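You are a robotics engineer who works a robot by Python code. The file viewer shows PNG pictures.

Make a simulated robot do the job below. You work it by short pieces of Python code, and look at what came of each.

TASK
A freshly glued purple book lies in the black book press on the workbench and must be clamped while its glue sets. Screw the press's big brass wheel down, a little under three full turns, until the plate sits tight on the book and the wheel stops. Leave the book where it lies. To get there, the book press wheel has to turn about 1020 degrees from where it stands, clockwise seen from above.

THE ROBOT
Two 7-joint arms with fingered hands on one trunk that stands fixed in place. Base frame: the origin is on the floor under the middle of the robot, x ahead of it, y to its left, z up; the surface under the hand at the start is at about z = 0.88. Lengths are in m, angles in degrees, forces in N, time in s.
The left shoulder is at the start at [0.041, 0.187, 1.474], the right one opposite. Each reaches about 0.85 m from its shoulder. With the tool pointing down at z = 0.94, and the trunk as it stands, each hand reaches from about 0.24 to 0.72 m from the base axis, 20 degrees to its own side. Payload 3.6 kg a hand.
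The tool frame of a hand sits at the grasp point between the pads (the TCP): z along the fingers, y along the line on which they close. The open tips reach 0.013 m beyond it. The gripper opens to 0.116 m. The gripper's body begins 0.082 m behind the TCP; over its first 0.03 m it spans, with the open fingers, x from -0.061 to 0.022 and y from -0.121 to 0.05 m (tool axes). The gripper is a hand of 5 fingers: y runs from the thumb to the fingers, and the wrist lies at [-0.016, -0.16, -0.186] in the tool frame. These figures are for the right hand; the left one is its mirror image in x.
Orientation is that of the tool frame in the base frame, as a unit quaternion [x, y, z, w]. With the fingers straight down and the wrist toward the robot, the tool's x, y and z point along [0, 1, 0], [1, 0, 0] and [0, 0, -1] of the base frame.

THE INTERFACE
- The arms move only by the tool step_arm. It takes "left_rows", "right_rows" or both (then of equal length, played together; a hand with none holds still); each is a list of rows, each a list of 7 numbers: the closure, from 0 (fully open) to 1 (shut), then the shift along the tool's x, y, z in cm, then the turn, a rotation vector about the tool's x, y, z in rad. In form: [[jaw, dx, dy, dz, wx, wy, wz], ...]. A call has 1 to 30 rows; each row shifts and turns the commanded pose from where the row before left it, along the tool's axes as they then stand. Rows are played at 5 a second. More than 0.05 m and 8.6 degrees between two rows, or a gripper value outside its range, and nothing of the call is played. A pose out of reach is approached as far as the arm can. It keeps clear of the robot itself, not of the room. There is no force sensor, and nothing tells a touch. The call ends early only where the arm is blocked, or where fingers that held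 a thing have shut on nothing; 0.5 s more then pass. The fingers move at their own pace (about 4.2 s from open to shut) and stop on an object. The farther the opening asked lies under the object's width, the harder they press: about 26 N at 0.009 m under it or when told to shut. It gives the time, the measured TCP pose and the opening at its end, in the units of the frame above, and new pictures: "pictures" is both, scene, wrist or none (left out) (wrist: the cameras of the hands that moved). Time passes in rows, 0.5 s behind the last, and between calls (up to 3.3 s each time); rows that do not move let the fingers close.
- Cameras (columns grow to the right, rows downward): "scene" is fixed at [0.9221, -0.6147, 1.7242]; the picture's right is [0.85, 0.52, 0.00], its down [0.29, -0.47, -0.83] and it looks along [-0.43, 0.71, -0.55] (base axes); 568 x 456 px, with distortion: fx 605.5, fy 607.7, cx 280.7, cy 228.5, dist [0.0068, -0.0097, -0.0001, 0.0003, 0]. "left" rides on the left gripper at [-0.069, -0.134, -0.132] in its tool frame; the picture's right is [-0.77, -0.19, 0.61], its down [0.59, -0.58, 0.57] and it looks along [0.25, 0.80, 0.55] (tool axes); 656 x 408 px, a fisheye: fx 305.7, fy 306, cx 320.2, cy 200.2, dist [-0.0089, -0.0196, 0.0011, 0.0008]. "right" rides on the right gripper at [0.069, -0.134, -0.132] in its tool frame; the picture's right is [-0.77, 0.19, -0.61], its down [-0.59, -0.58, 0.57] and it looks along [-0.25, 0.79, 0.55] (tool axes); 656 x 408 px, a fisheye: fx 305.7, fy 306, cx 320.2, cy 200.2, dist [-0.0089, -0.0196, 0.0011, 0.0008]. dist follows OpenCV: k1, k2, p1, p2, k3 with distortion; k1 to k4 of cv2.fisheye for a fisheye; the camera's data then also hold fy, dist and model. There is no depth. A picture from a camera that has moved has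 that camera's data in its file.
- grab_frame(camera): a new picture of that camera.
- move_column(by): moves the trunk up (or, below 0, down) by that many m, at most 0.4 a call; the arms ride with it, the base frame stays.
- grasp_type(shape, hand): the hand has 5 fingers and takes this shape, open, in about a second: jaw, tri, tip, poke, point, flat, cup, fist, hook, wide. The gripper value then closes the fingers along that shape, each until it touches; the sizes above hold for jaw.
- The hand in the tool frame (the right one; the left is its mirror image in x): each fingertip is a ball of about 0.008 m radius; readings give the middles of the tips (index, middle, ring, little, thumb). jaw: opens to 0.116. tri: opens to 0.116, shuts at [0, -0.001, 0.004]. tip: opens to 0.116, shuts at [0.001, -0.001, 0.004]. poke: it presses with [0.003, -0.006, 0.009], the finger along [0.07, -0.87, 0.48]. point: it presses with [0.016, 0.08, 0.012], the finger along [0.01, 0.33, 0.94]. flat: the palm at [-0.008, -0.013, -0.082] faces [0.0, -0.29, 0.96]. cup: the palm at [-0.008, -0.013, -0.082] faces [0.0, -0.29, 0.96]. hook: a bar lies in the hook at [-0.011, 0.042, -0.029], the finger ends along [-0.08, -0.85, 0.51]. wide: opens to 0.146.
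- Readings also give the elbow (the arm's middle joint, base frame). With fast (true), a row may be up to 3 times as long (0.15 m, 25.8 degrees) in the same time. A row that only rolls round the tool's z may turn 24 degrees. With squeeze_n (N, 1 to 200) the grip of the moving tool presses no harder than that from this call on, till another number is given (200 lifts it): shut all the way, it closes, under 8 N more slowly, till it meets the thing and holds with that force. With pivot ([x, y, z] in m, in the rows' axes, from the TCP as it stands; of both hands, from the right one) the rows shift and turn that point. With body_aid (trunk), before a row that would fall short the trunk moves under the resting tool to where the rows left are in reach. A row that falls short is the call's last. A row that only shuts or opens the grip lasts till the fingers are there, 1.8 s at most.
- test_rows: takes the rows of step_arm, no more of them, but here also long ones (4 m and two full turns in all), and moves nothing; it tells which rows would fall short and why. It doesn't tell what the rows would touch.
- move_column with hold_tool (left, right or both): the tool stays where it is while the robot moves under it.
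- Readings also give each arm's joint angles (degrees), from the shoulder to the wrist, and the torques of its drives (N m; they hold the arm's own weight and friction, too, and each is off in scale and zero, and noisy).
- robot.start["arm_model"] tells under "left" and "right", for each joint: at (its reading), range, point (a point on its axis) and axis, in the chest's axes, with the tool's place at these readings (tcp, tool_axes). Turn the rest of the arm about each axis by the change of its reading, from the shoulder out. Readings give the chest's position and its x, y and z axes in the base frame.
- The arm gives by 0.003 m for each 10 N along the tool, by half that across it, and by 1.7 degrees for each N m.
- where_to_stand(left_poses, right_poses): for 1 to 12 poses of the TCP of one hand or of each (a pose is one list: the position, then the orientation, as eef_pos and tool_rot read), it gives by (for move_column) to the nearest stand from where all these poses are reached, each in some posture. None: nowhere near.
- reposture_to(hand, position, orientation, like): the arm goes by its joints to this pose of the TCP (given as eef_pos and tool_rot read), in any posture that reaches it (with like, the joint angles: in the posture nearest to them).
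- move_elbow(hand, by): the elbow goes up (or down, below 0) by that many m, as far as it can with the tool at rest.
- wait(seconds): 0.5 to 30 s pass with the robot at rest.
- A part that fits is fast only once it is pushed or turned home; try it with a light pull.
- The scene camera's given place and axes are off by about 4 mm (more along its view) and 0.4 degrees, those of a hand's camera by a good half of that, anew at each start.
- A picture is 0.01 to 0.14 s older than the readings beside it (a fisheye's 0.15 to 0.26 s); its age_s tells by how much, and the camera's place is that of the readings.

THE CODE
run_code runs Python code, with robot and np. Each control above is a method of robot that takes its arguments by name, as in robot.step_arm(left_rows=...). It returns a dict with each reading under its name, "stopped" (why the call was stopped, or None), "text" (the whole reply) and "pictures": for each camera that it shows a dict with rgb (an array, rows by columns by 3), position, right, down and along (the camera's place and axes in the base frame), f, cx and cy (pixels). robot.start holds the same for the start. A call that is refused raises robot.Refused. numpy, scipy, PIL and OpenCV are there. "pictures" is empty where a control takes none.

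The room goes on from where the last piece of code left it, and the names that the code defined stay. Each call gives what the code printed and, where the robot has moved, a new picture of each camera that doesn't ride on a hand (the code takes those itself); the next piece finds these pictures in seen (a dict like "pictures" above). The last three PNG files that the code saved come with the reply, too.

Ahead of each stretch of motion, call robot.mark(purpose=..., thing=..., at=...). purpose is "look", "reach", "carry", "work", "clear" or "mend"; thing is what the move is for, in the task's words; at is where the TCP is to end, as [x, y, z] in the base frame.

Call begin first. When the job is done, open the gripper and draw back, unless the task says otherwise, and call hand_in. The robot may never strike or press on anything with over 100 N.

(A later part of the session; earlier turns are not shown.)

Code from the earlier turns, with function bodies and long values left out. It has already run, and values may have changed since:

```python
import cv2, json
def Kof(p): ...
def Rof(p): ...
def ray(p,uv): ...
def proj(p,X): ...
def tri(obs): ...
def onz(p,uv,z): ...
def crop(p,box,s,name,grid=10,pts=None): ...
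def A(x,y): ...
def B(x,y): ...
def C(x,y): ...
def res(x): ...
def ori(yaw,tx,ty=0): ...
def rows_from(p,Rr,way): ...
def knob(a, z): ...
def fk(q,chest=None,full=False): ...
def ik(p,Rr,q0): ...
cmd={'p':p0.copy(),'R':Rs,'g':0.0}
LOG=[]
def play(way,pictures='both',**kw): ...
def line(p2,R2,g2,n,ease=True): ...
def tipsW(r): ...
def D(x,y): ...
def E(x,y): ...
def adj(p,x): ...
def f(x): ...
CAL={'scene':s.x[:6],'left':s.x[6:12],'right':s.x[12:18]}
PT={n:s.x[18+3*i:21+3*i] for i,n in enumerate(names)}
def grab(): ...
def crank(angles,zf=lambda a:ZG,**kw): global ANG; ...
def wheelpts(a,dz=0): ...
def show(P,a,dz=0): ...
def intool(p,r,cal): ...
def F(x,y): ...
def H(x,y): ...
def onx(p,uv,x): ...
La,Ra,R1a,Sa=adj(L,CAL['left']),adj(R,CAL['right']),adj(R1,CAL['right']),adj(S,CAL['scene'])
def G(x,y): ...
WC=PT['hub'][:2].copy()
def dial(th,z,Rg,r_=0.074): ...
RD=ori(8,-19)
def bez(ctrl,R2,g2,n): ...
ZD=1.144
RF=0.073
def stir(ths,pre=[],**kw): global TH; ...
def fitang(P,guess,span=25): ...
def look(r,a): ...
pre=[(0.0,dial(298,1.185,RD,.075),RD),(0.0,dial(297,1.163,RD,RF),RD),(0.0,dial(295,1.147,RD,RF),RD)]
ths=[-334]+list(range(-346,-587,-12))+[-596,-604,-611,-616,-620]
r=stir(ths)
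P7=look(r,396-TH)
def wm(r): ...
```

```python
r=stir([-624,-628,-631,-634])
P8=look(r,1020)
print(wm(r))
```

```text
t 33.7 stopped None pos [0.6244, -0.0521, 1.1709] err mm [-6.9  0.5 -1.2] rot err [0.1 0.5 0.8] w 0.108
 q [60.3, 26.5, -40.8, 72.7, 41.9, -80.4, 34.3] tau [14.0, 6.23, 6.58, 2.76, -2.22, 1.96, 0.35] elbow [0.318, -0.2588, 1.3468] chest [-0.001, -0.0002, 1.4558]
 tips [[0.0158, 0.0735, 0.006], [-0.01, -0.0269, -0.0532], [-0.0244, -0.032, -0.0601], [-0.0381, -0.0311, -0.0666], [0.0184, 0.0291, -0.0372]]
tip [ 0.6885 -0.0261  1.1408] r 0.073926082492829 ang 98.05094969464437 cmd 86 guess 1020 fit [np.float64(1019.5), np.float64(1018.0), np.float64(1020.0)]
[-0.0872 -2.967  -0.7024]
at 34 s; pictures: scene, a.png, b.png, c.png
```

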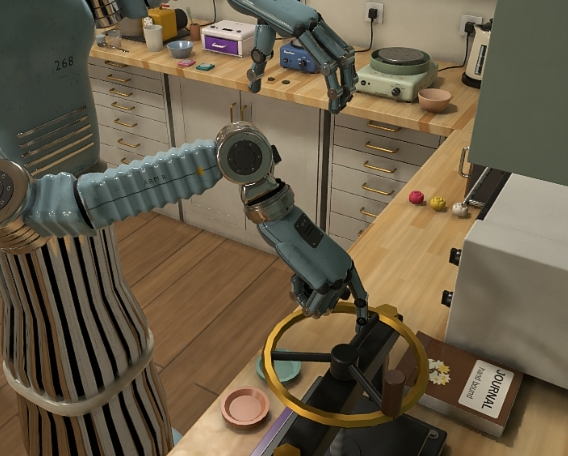

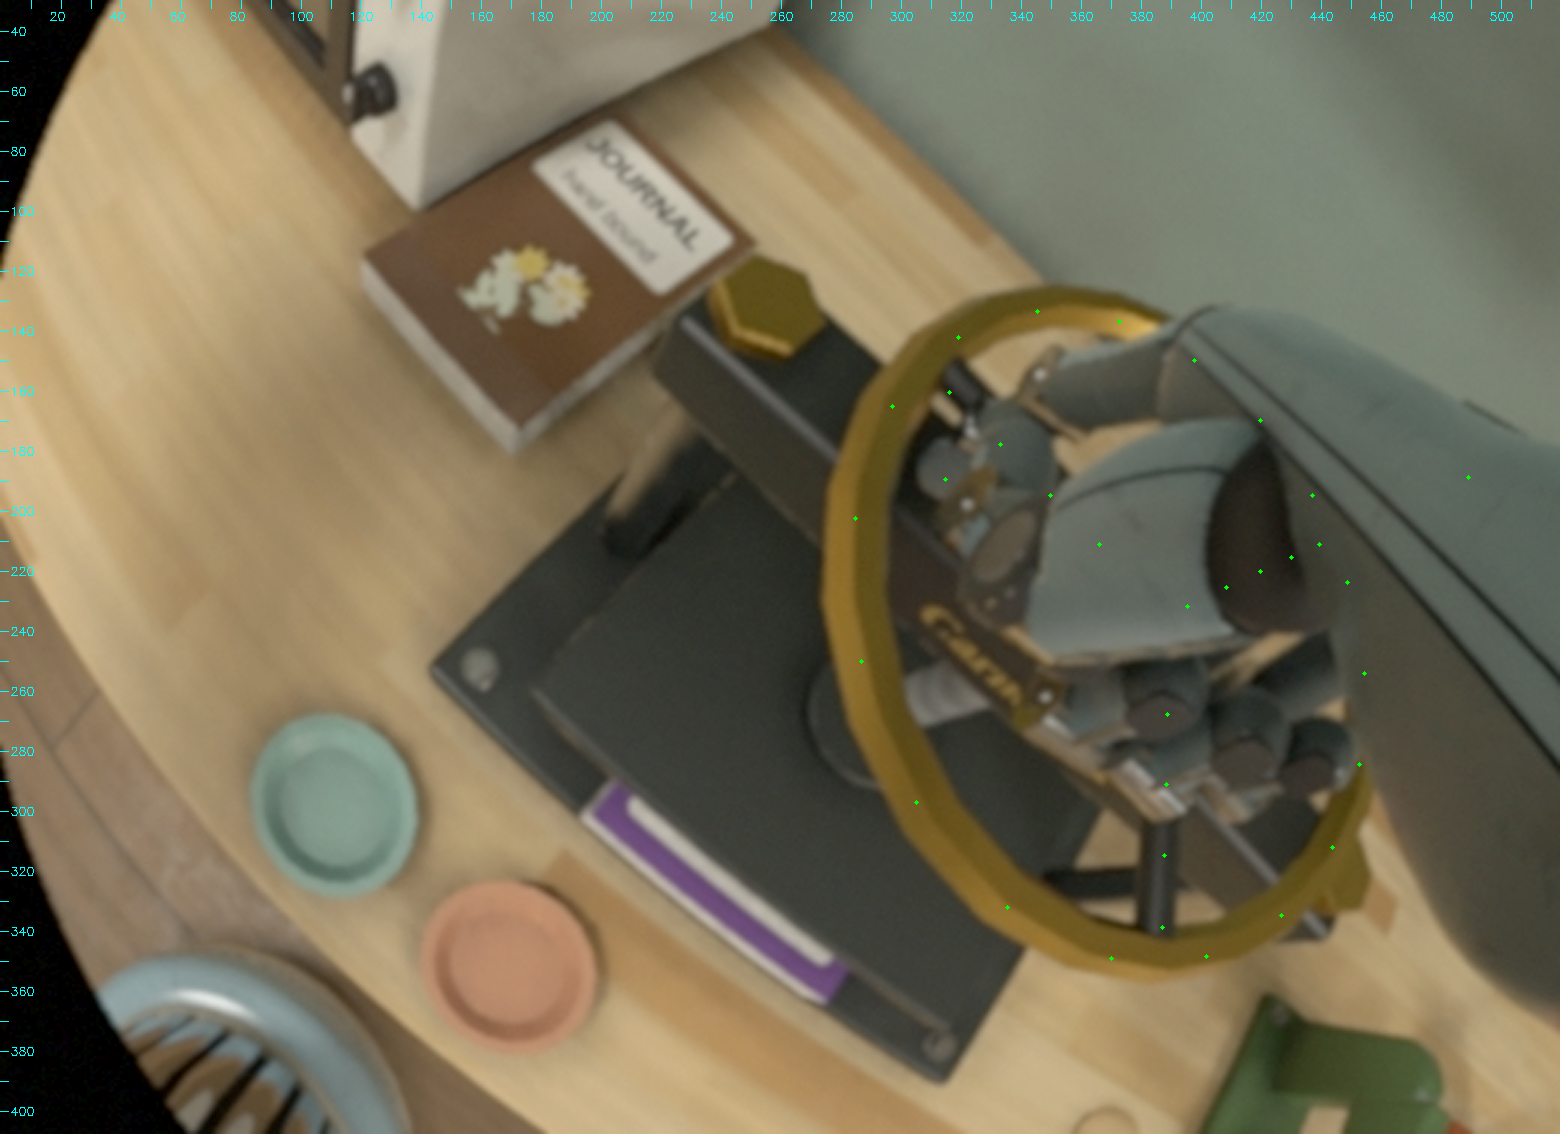

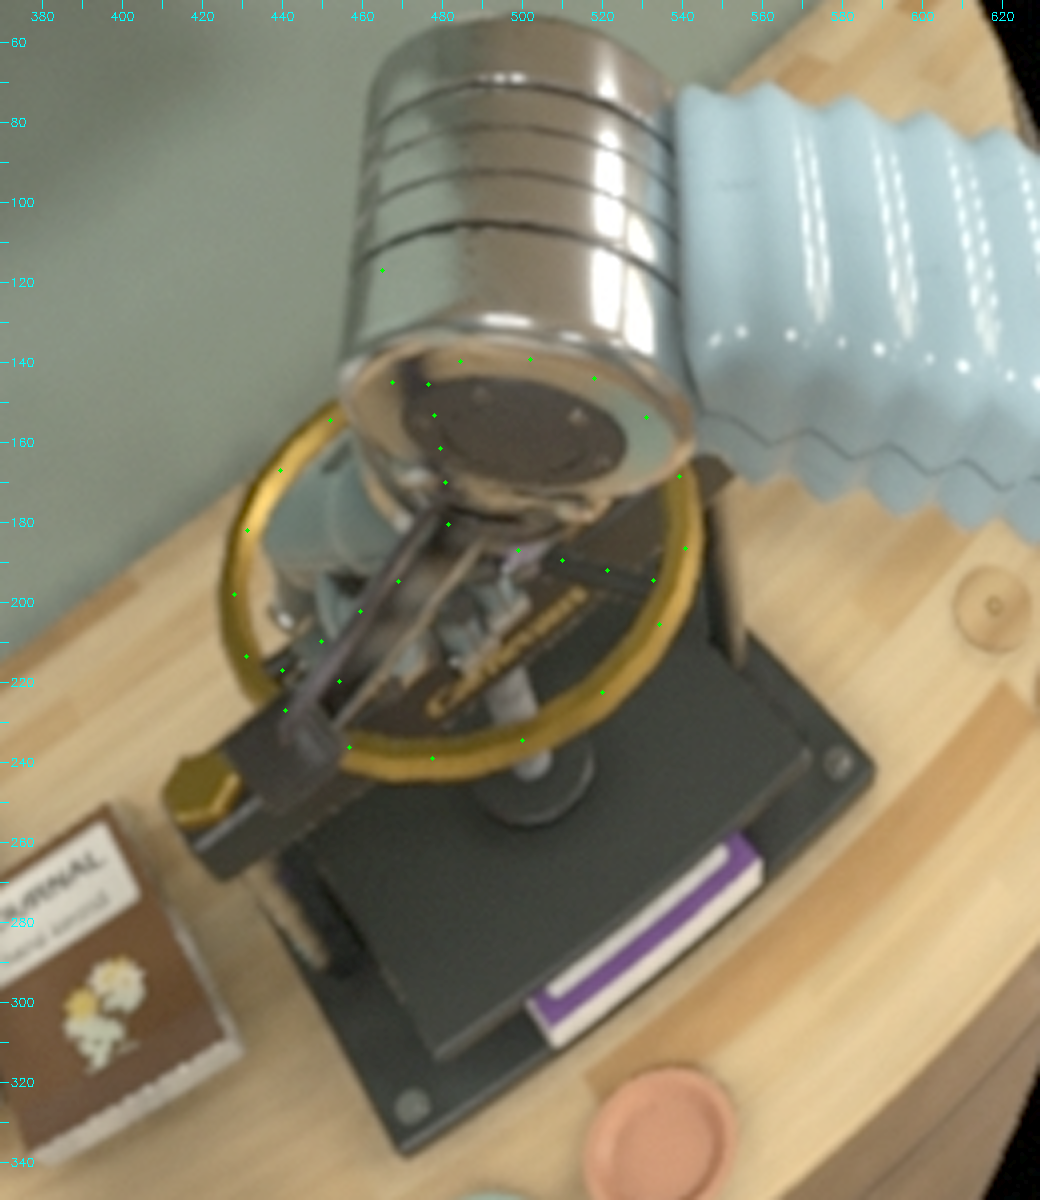

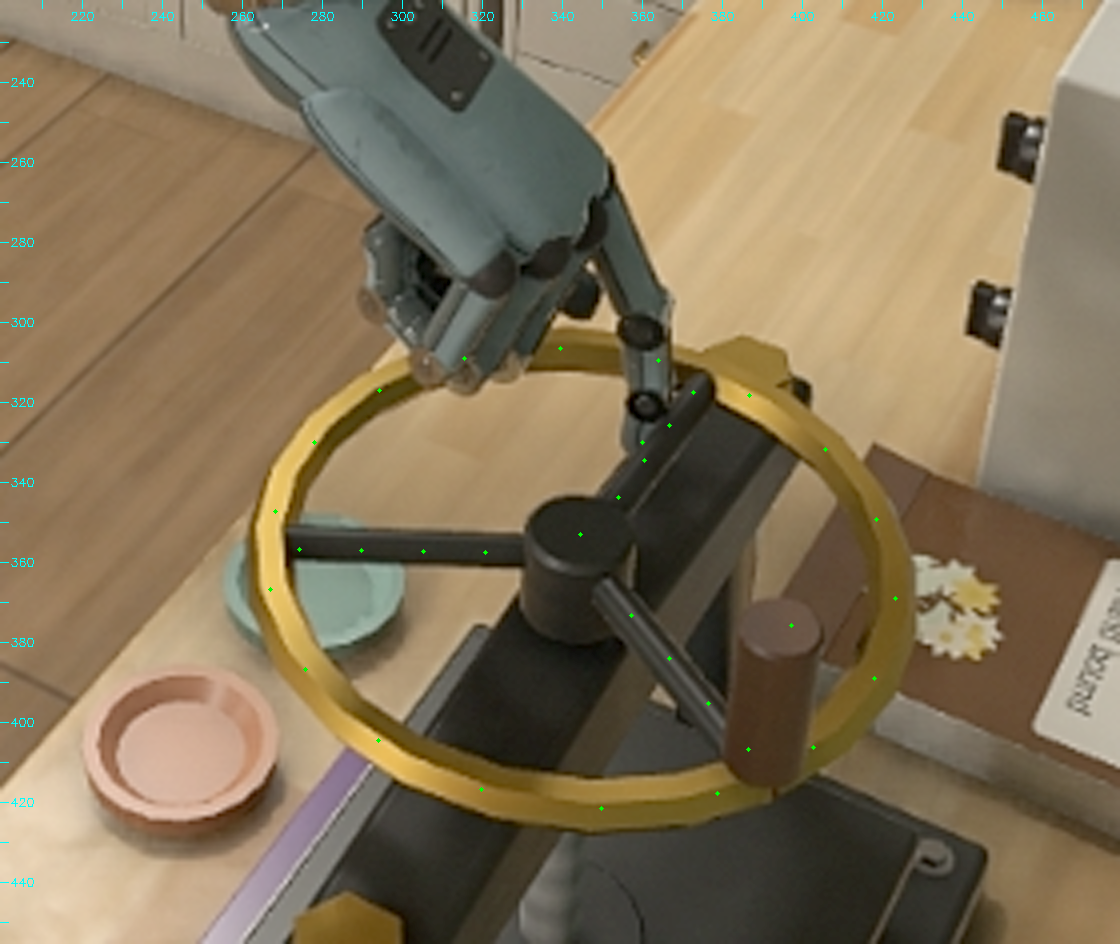

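```python
r=stir([-637,-640,-642])
P9=look(r,1023)
print(wm(r))
def kshift(Pa,Pb):
    a=Pa['scene']['rgb'].astype(np.float32);b=Pb['scene']['rgb'].astype(np.float32)
    t=cv2.resize(a[366:418,378:408],None,fx=8,fy=8,interpolation=cv2.INTER_CUBIC);im=cv2.resize(b[354:430,366:420],None,fx=8,fy=8,interpolation=cv2.INTER_CUBIC)
    m=cv2.matchTemplate(im,t,cv2.TM_CCOEFF_NORMED);_,v,_,l=cv2.minMaxLoc(m);return np.array(l)/8-12,v
print('knob shift px',kshift(P8,P9),'before',kshift(P8,P7))
k=onz(Sa,[200+779/4-.5,220+628/4-.5],1.2178);k0=PT['knob']
print('turned',1080-(np.degrees(np.arctan2(*(k[:2]-WC)[::-1]))-np.degrees(np.arctan2(*(k0[:2]-WC)[::-1]))))
```

```text
t 34.8 stopped None pos [0.6306, -0.0537, 1.1727] err mm [-10.8   0.3   0.6] rot err [0.2 0.8 1.4] w 0.108
 q [61.4, 25.8, -40.6, 69.5, 42.6, -79.1, 32.1] tau [14.31, 8.79, 7.17, 2.49, -3.53, 2.92, 0.61] elbow [0.3221, -0.2553, 1.3493] chest [-0.0029, -0.0003, 1.4557]
 tips [[0.0162, 0.0716, 0.0068], [-0.01, -0.0269, -0.0532], [-0.0244, -0.032, -0.0601], [-0.0381, -0.0311, -0.0666], [0.0184, 0.0291, -0.0372]]
tip [ 0.6921 -0.0269  1.1422] r 0.07271710011082007 ang 95.29696544303283 cmd 78 guess 1023 fit [np.float64(999.0), np.float64(1021.5), np.float64(1013.0)]
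[-0.3663 -4.5615 -1.3187]
knob shift px (array([-4.   ,  1.625]), 0.8490084409713745) before (array([ 0.25 , -0.125]), 0.4075153172016144)
turned 1021.9590895763488
at 35 s; pictures: scene, a.png, b.png, c.png
```

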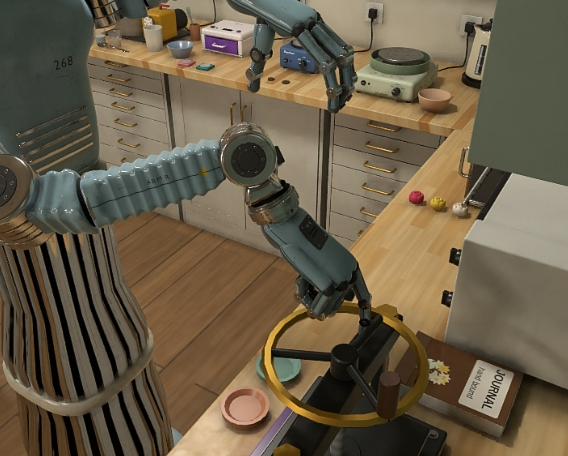

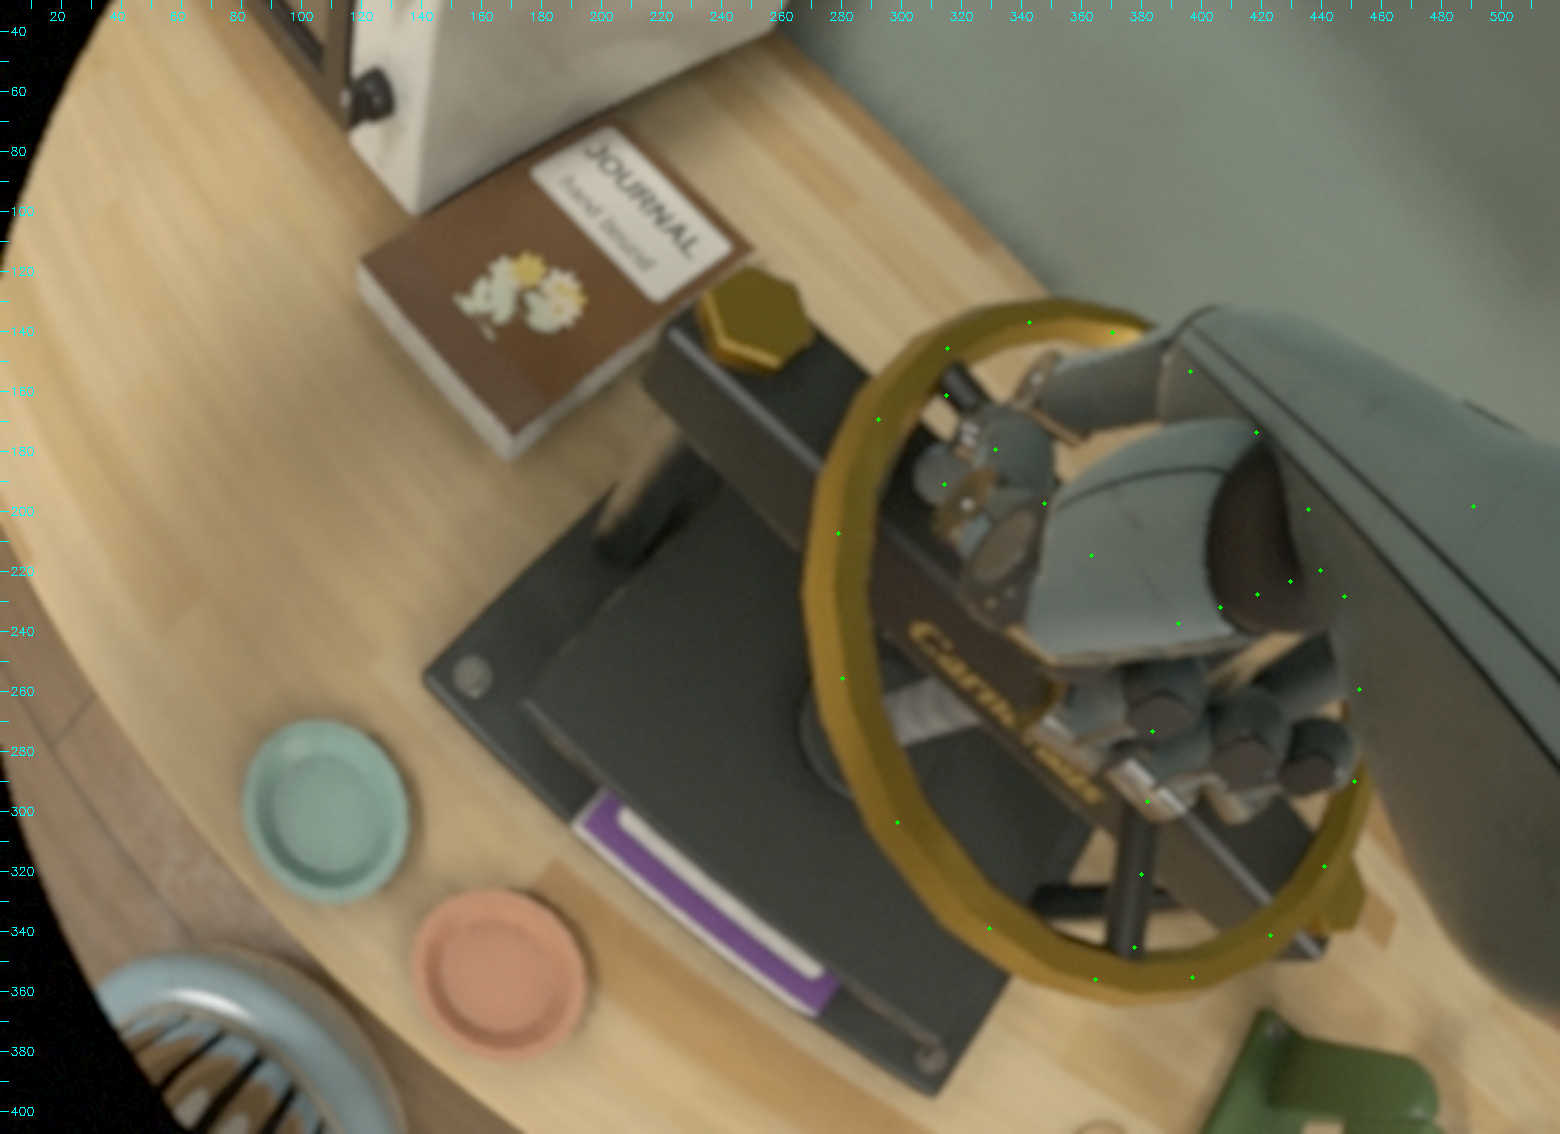

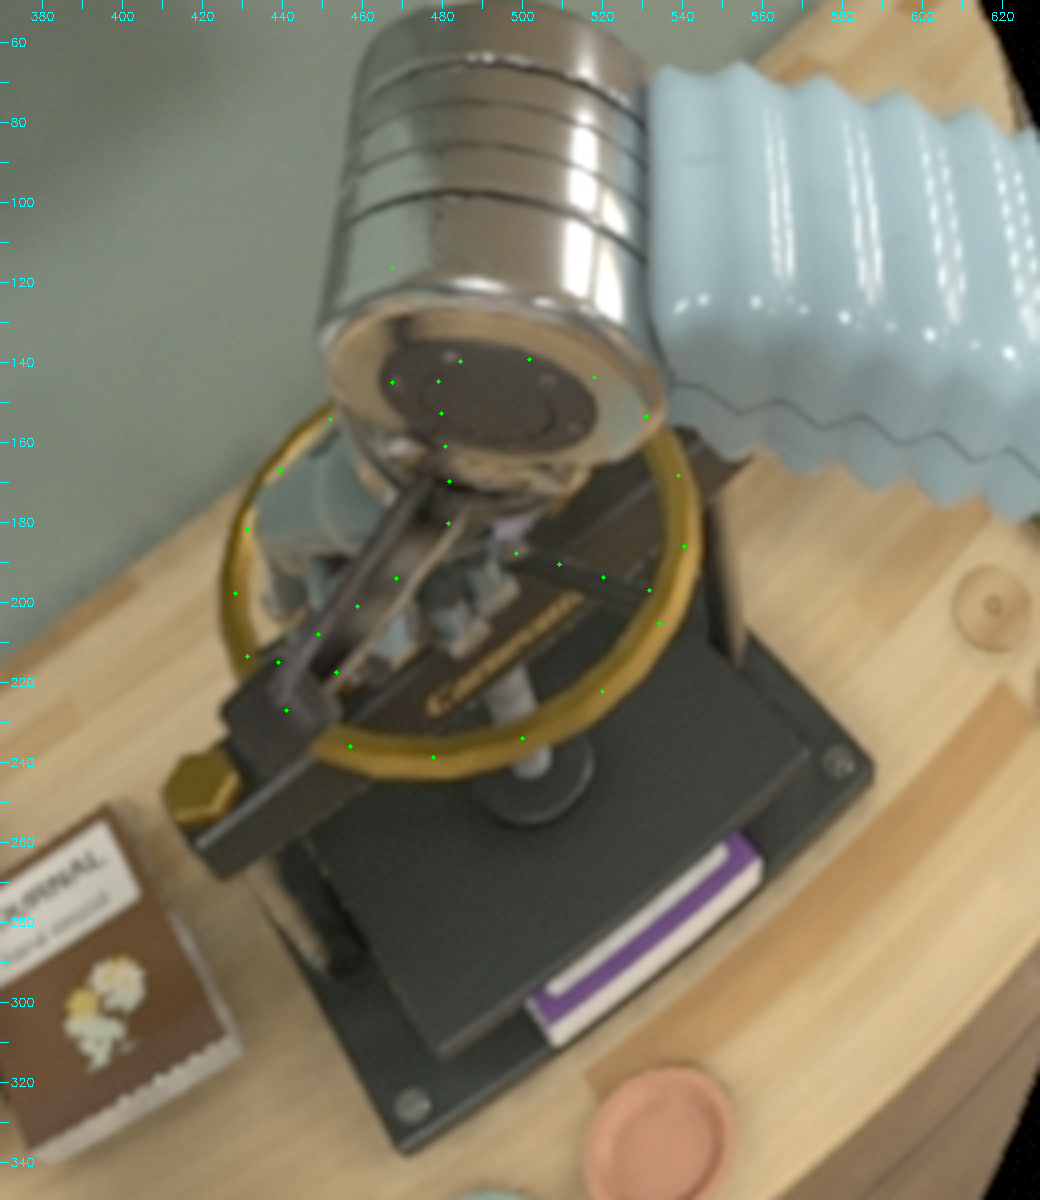

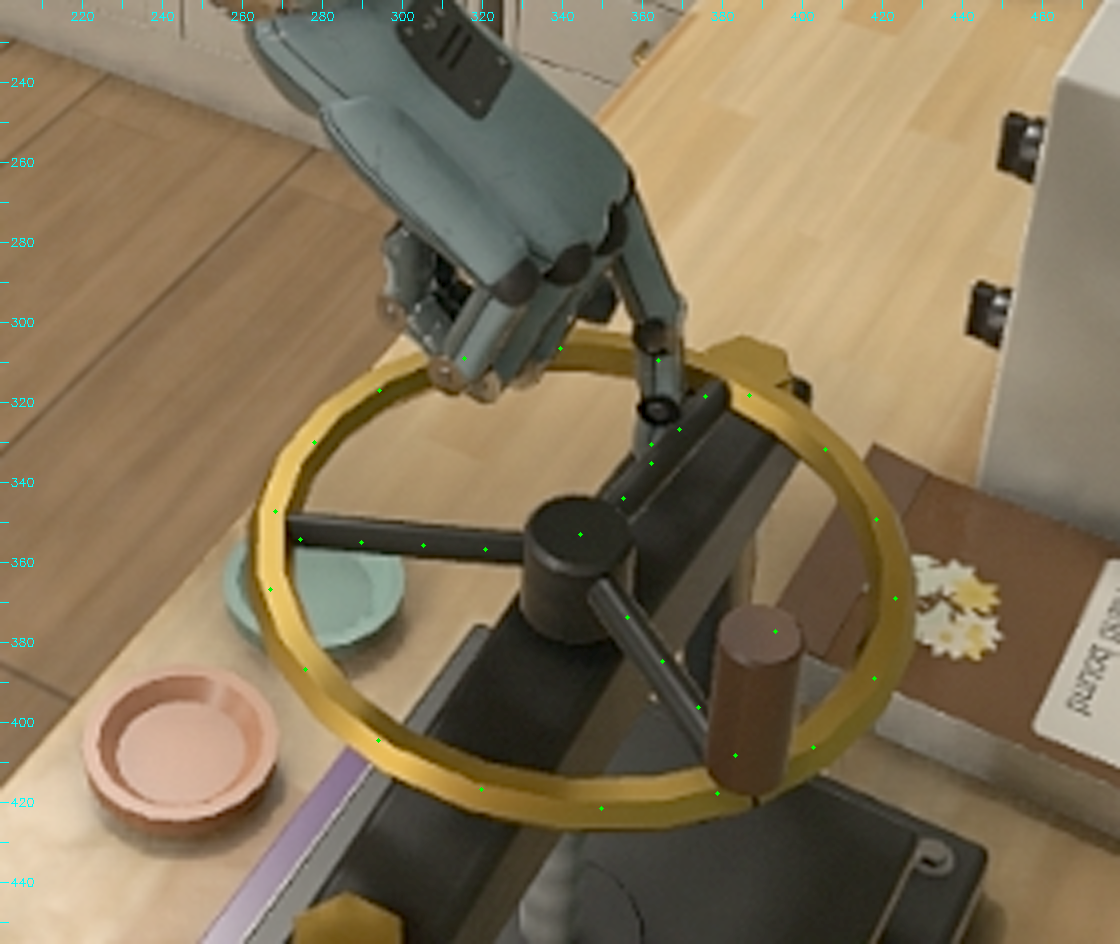

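```python
end=np.array([0.50,-0.28,1.30])
way=[(0.0,dial(-632,ZD,RD,RF),RD),(0.0,dial(-616,ZD+.002,RD,RF-.002),RD),(0.0,dial(-603,ZD+.016,RD,RF-.005),RD),(0.0,dial(-594,ZD+.042,RD,RF-.008),RD)]
save=dict(cmd);cmd['p']=way[-1][1]
c0=way[-1][1];c1=c0+[-.02,-.03,.075]
for s_ in [.16,.31,.45,.58,.70,.81,.90,.965,1.0]:
    way.append((0.0,(1-s_)**2*c0+2*s_*(1-s_)*c1+s_**2*end,RD))
cmd.update(save)
rows=rows_from(cmd['p'],cmd['R'],way);print(np.round([np.linalg.norm(x[1:4]) for x in rows],1))
t=robot.test_rows(right_rows=rows)['text'];assert t.startswith('every row'),t
robot.mark(purpose='clear',thing='book press wheel',at=[float(v) for v in end])
r=play(way,pictures='none')
P10=look(r,1020)
```

```text
[1.3 2.  2.1 2.8 2.7 2.8 3.  3.2 3.3 3.4 3.  2.3 1.3]
t 37.9 stopped None pos [0.5003, -0.2782, 1.3003] err mm [0.3 1.8 0.3] rot err [0.3 0.  0.1] w 0.108
 q [41.6, 63.7, -13.6, 107.8, 66.7, -94.9, 27.1] tau [8.68, 8.47, 6.04, 2.0, -0.37, 0.65, 0.1] elbow [0.2016, -0.4474, 1.3876] chest [0.0011, -0.0005, 1.4557]
 tips [[0.0161, 0.0773, 0.0044], [-0.01, -0.0269, -0.0532], [-0.0244, -0.032, -0.0601], [-0.0381, -0.0311, -0.0666], [0.0184, 0.0291, -0.0372]]
tip [ 0.569  -0.252   1.2711] r 0.20048834791920003 ang -130.3849387991086 cmd 78 guess 1020 fit [np.float64(1024.5), np.float64(1026.5), np.float64(1024.5)]
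at 38 s; pictures: scene, a.png, b.png, c.png
```

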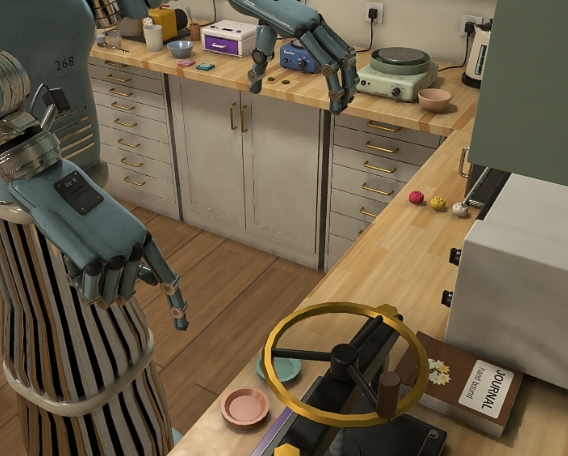

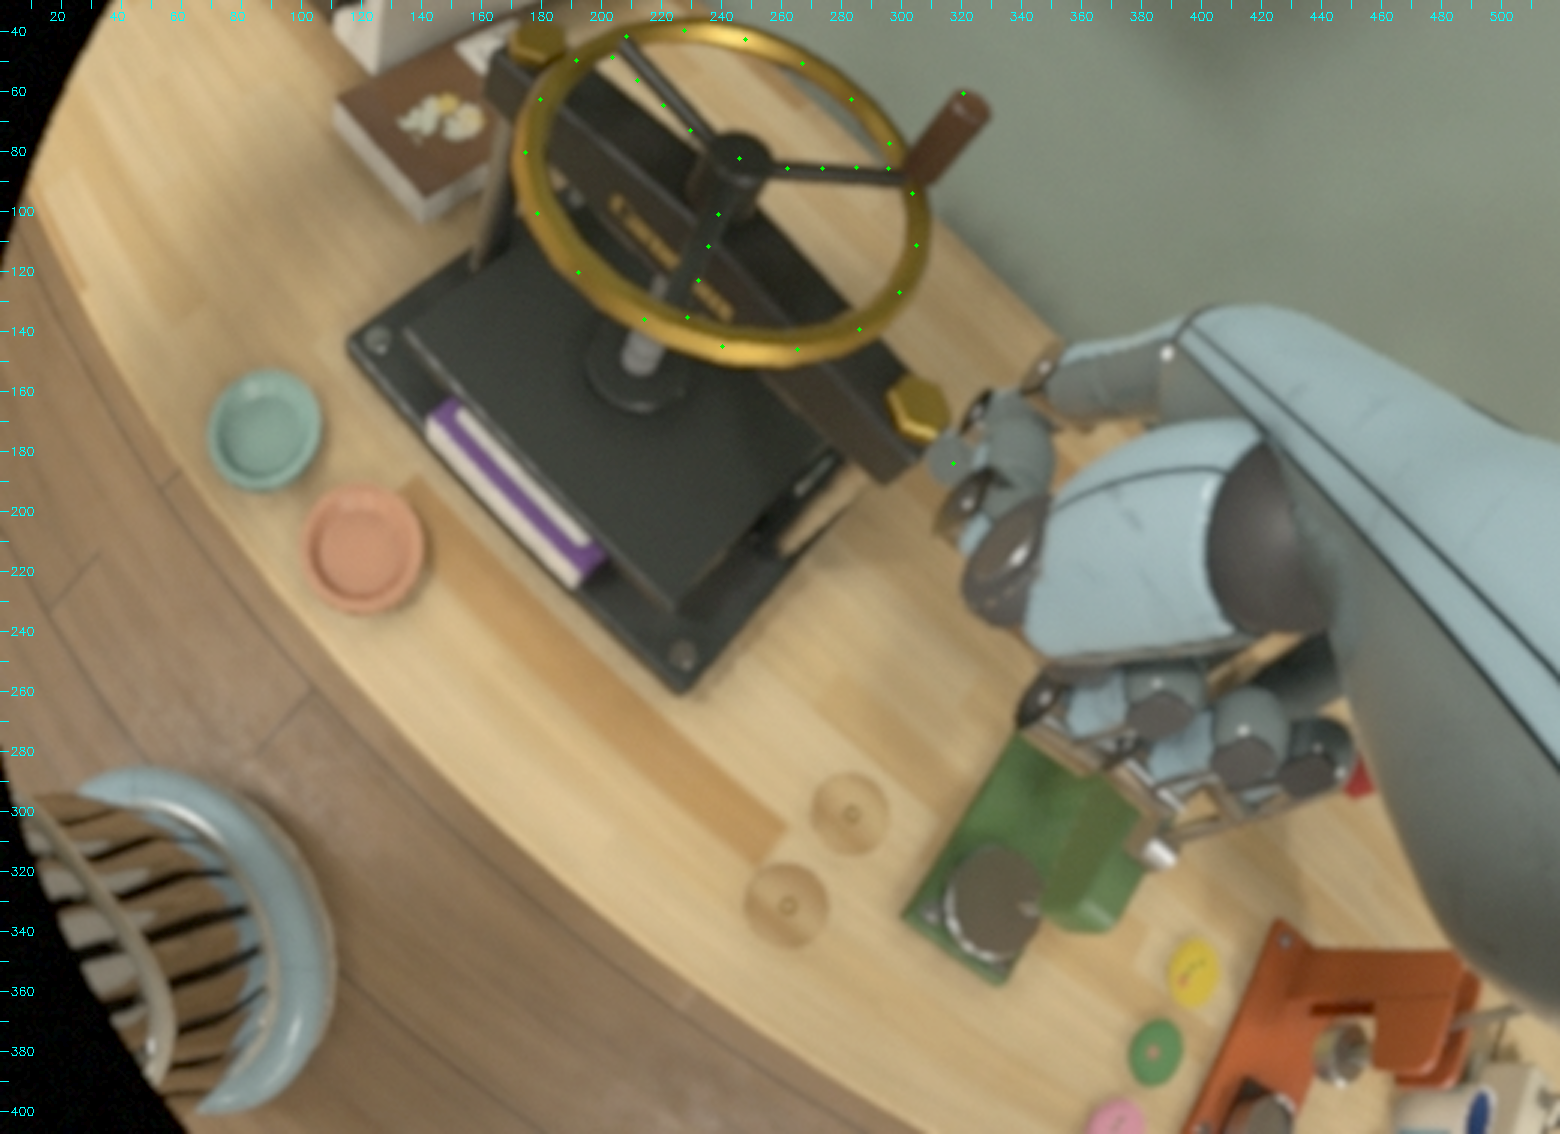

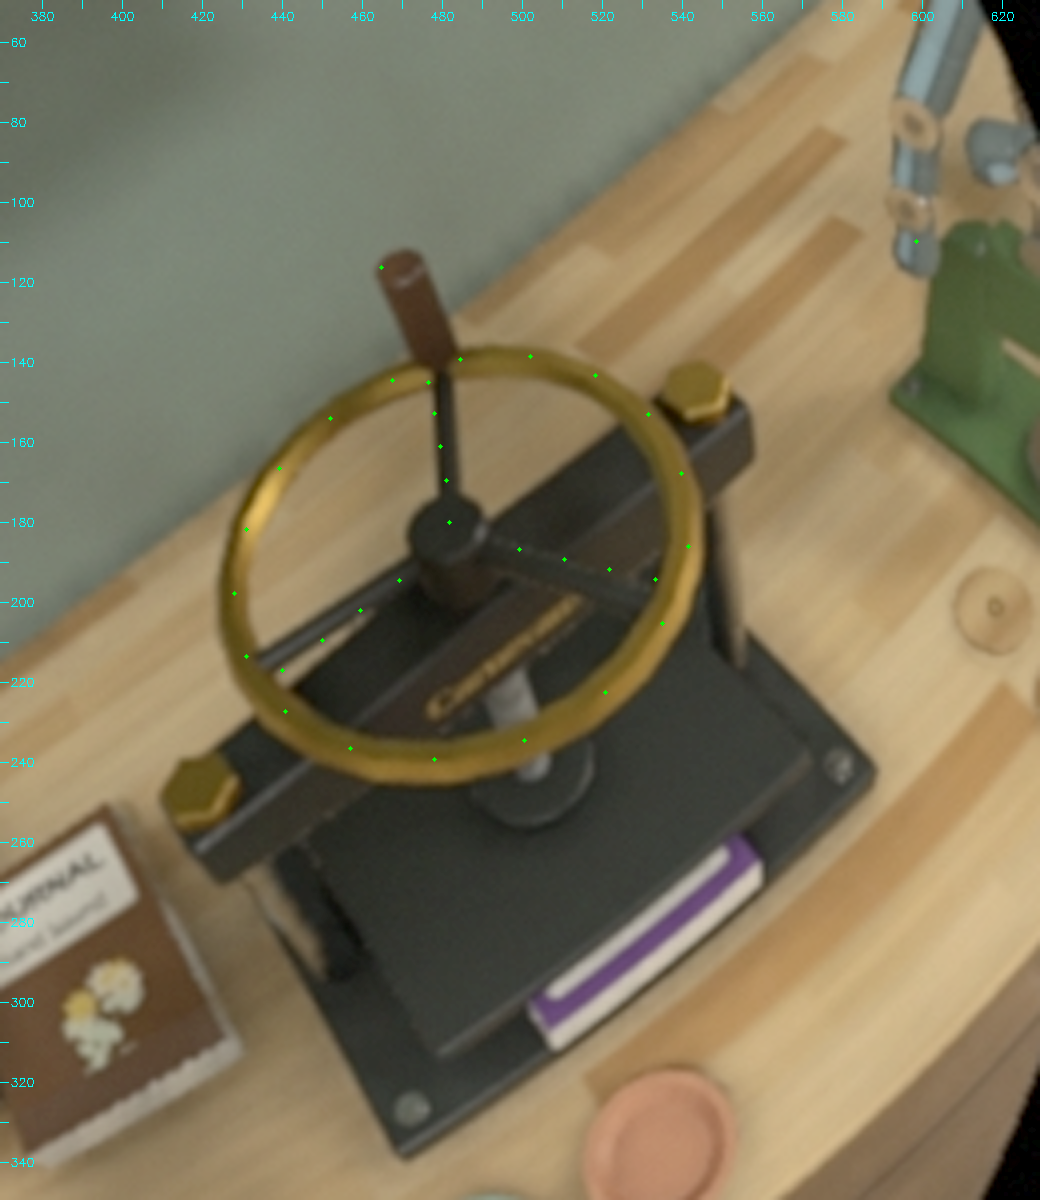

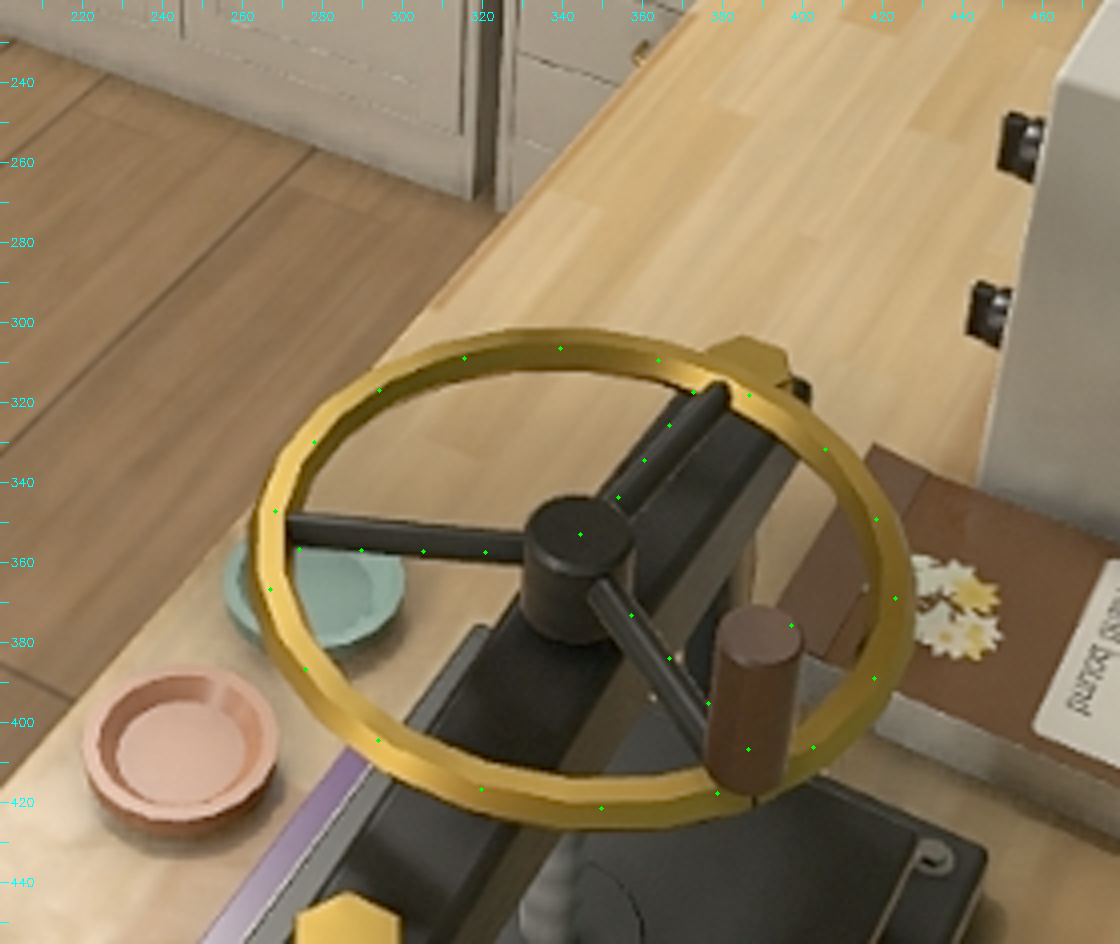

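```python
Lf,Rf=adj(P10['left'],CAL['left']),adj(P10['right'],CAL['right'])
def LB(x,y): return np.array([370+x/4-.5,50+y/4-.5])
def RB(x,y): return np.array([x/3-.5,30+y/3-.5])
print('plate FR',tri([(La,LB(806,755)),(Rf,RB(672,607))]),PT['pFR'])
print('plate FL',tri([(La,LB(440,1047)),(Rf,RB(405,330))]),PT['pFL'])
print('book FL',tri([(La,LB(551,1030)),(Rf,RB(427,422))]),PT['boFL'])
print('book FR',tri([(La,LB(762,860)),(Rf,RB(587,576))]),PT['boFR'])
print('plate lower edge on book plane',onz(La,LB(530,998),.929),onz(La,LB(741,835),.927),onz(Rf,RB(450,400),.929),onz(Rf,RB(606,555),.927))
print('knob shift since release',kshift(P9,P10))
k=onz(Sa,[200+759/4-.5,220+634/4-.5],1.2178)
print('turned',1080-(np.degrees(np.arctan2(*(k[:2]-WC)[::-1]))-np.degrees(np.arctan2(*(k0[:2]-WC)[::-1]))))
crop(P10['right'],(105,120,300,270),6,'a.png')
crop(P10['left'],(440,210,600,345),6,'b.png')
```

```text
plate FR (array([ 0.6075, -0.2234,  0.939 ]), [array([-0.1, -0.1]), array([-0.1,  0.1])]) [ 0.6039 -0.2214  0.9835]
plate FL (array([0.6061, 0.0228, 0.9495]), [array([0.2, 0.4]), array([ 0.4, -0.4])]) [0.607  0.0245 0.9783]
book FL (array([ 0.5836, -0.0293,  0.9297]), [array([0.4, 0.7]), array([ 0.6, -0.6])]) [ 0.5867 -0.028   0.9304]
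book FR (array([ 0.5871, -0.1715,  0.9246]), [array([-0.4, -0.7]), array([-0.7,  0.7])]) [ 0.585  -0.1706  0.9258]
plate lower edge on book plane [ 0.6075 -0.0292  0.929 ] [ 0.6035 -0.1703  0.927 ] [ 0.6036 -0.0278  0.929 ] [ 0.6069 -0.1711  0.927 ]
knob shift since release (array([0., 0.]), 0.9934558272361755)
turned 1025.5612264983147
at 38 s; pictures: a.png, b.png
```

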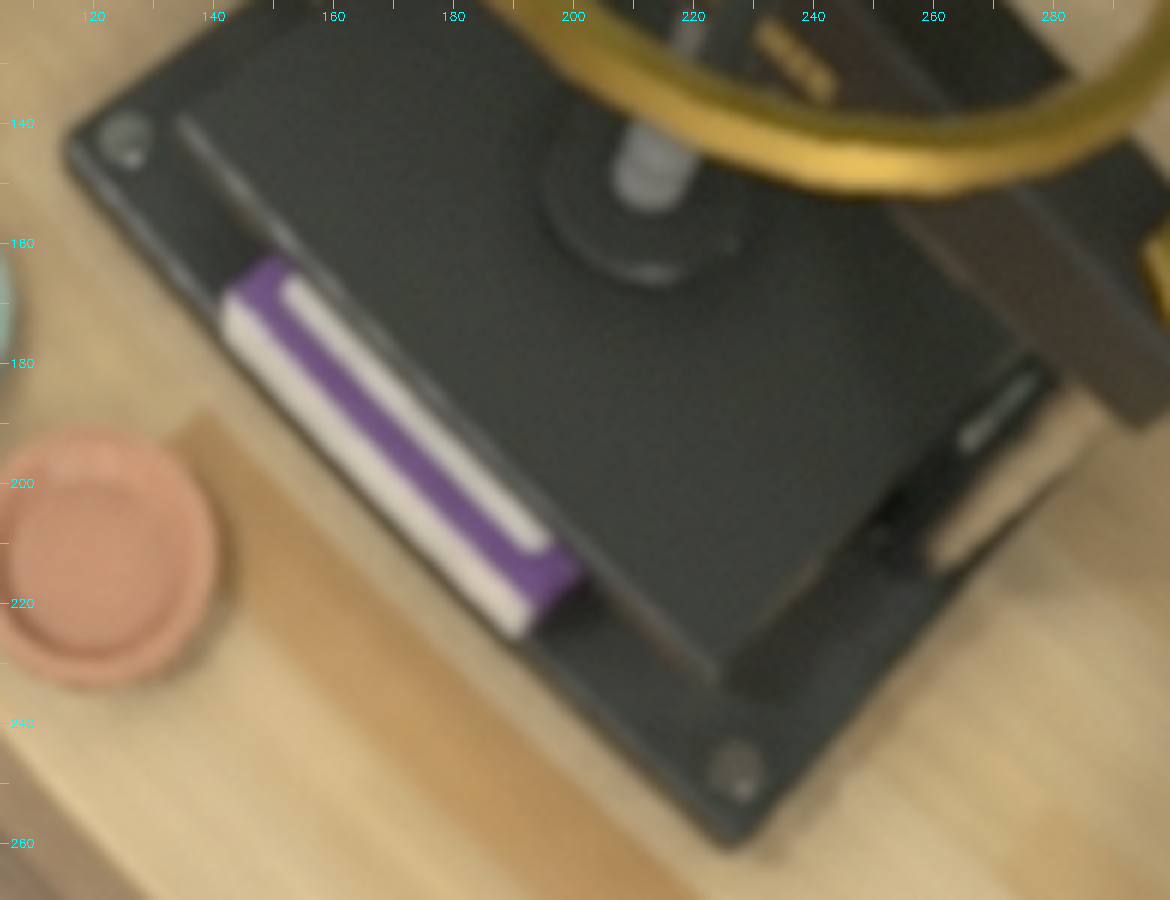

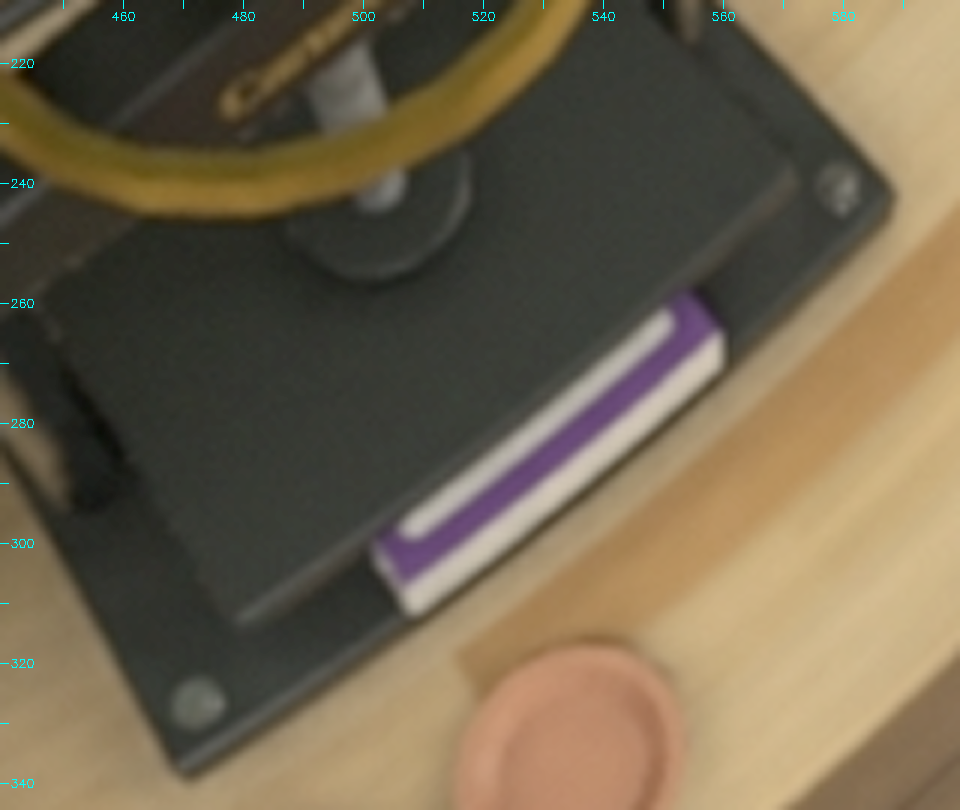

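Request:
hand_in()

```text
Handed in.
```

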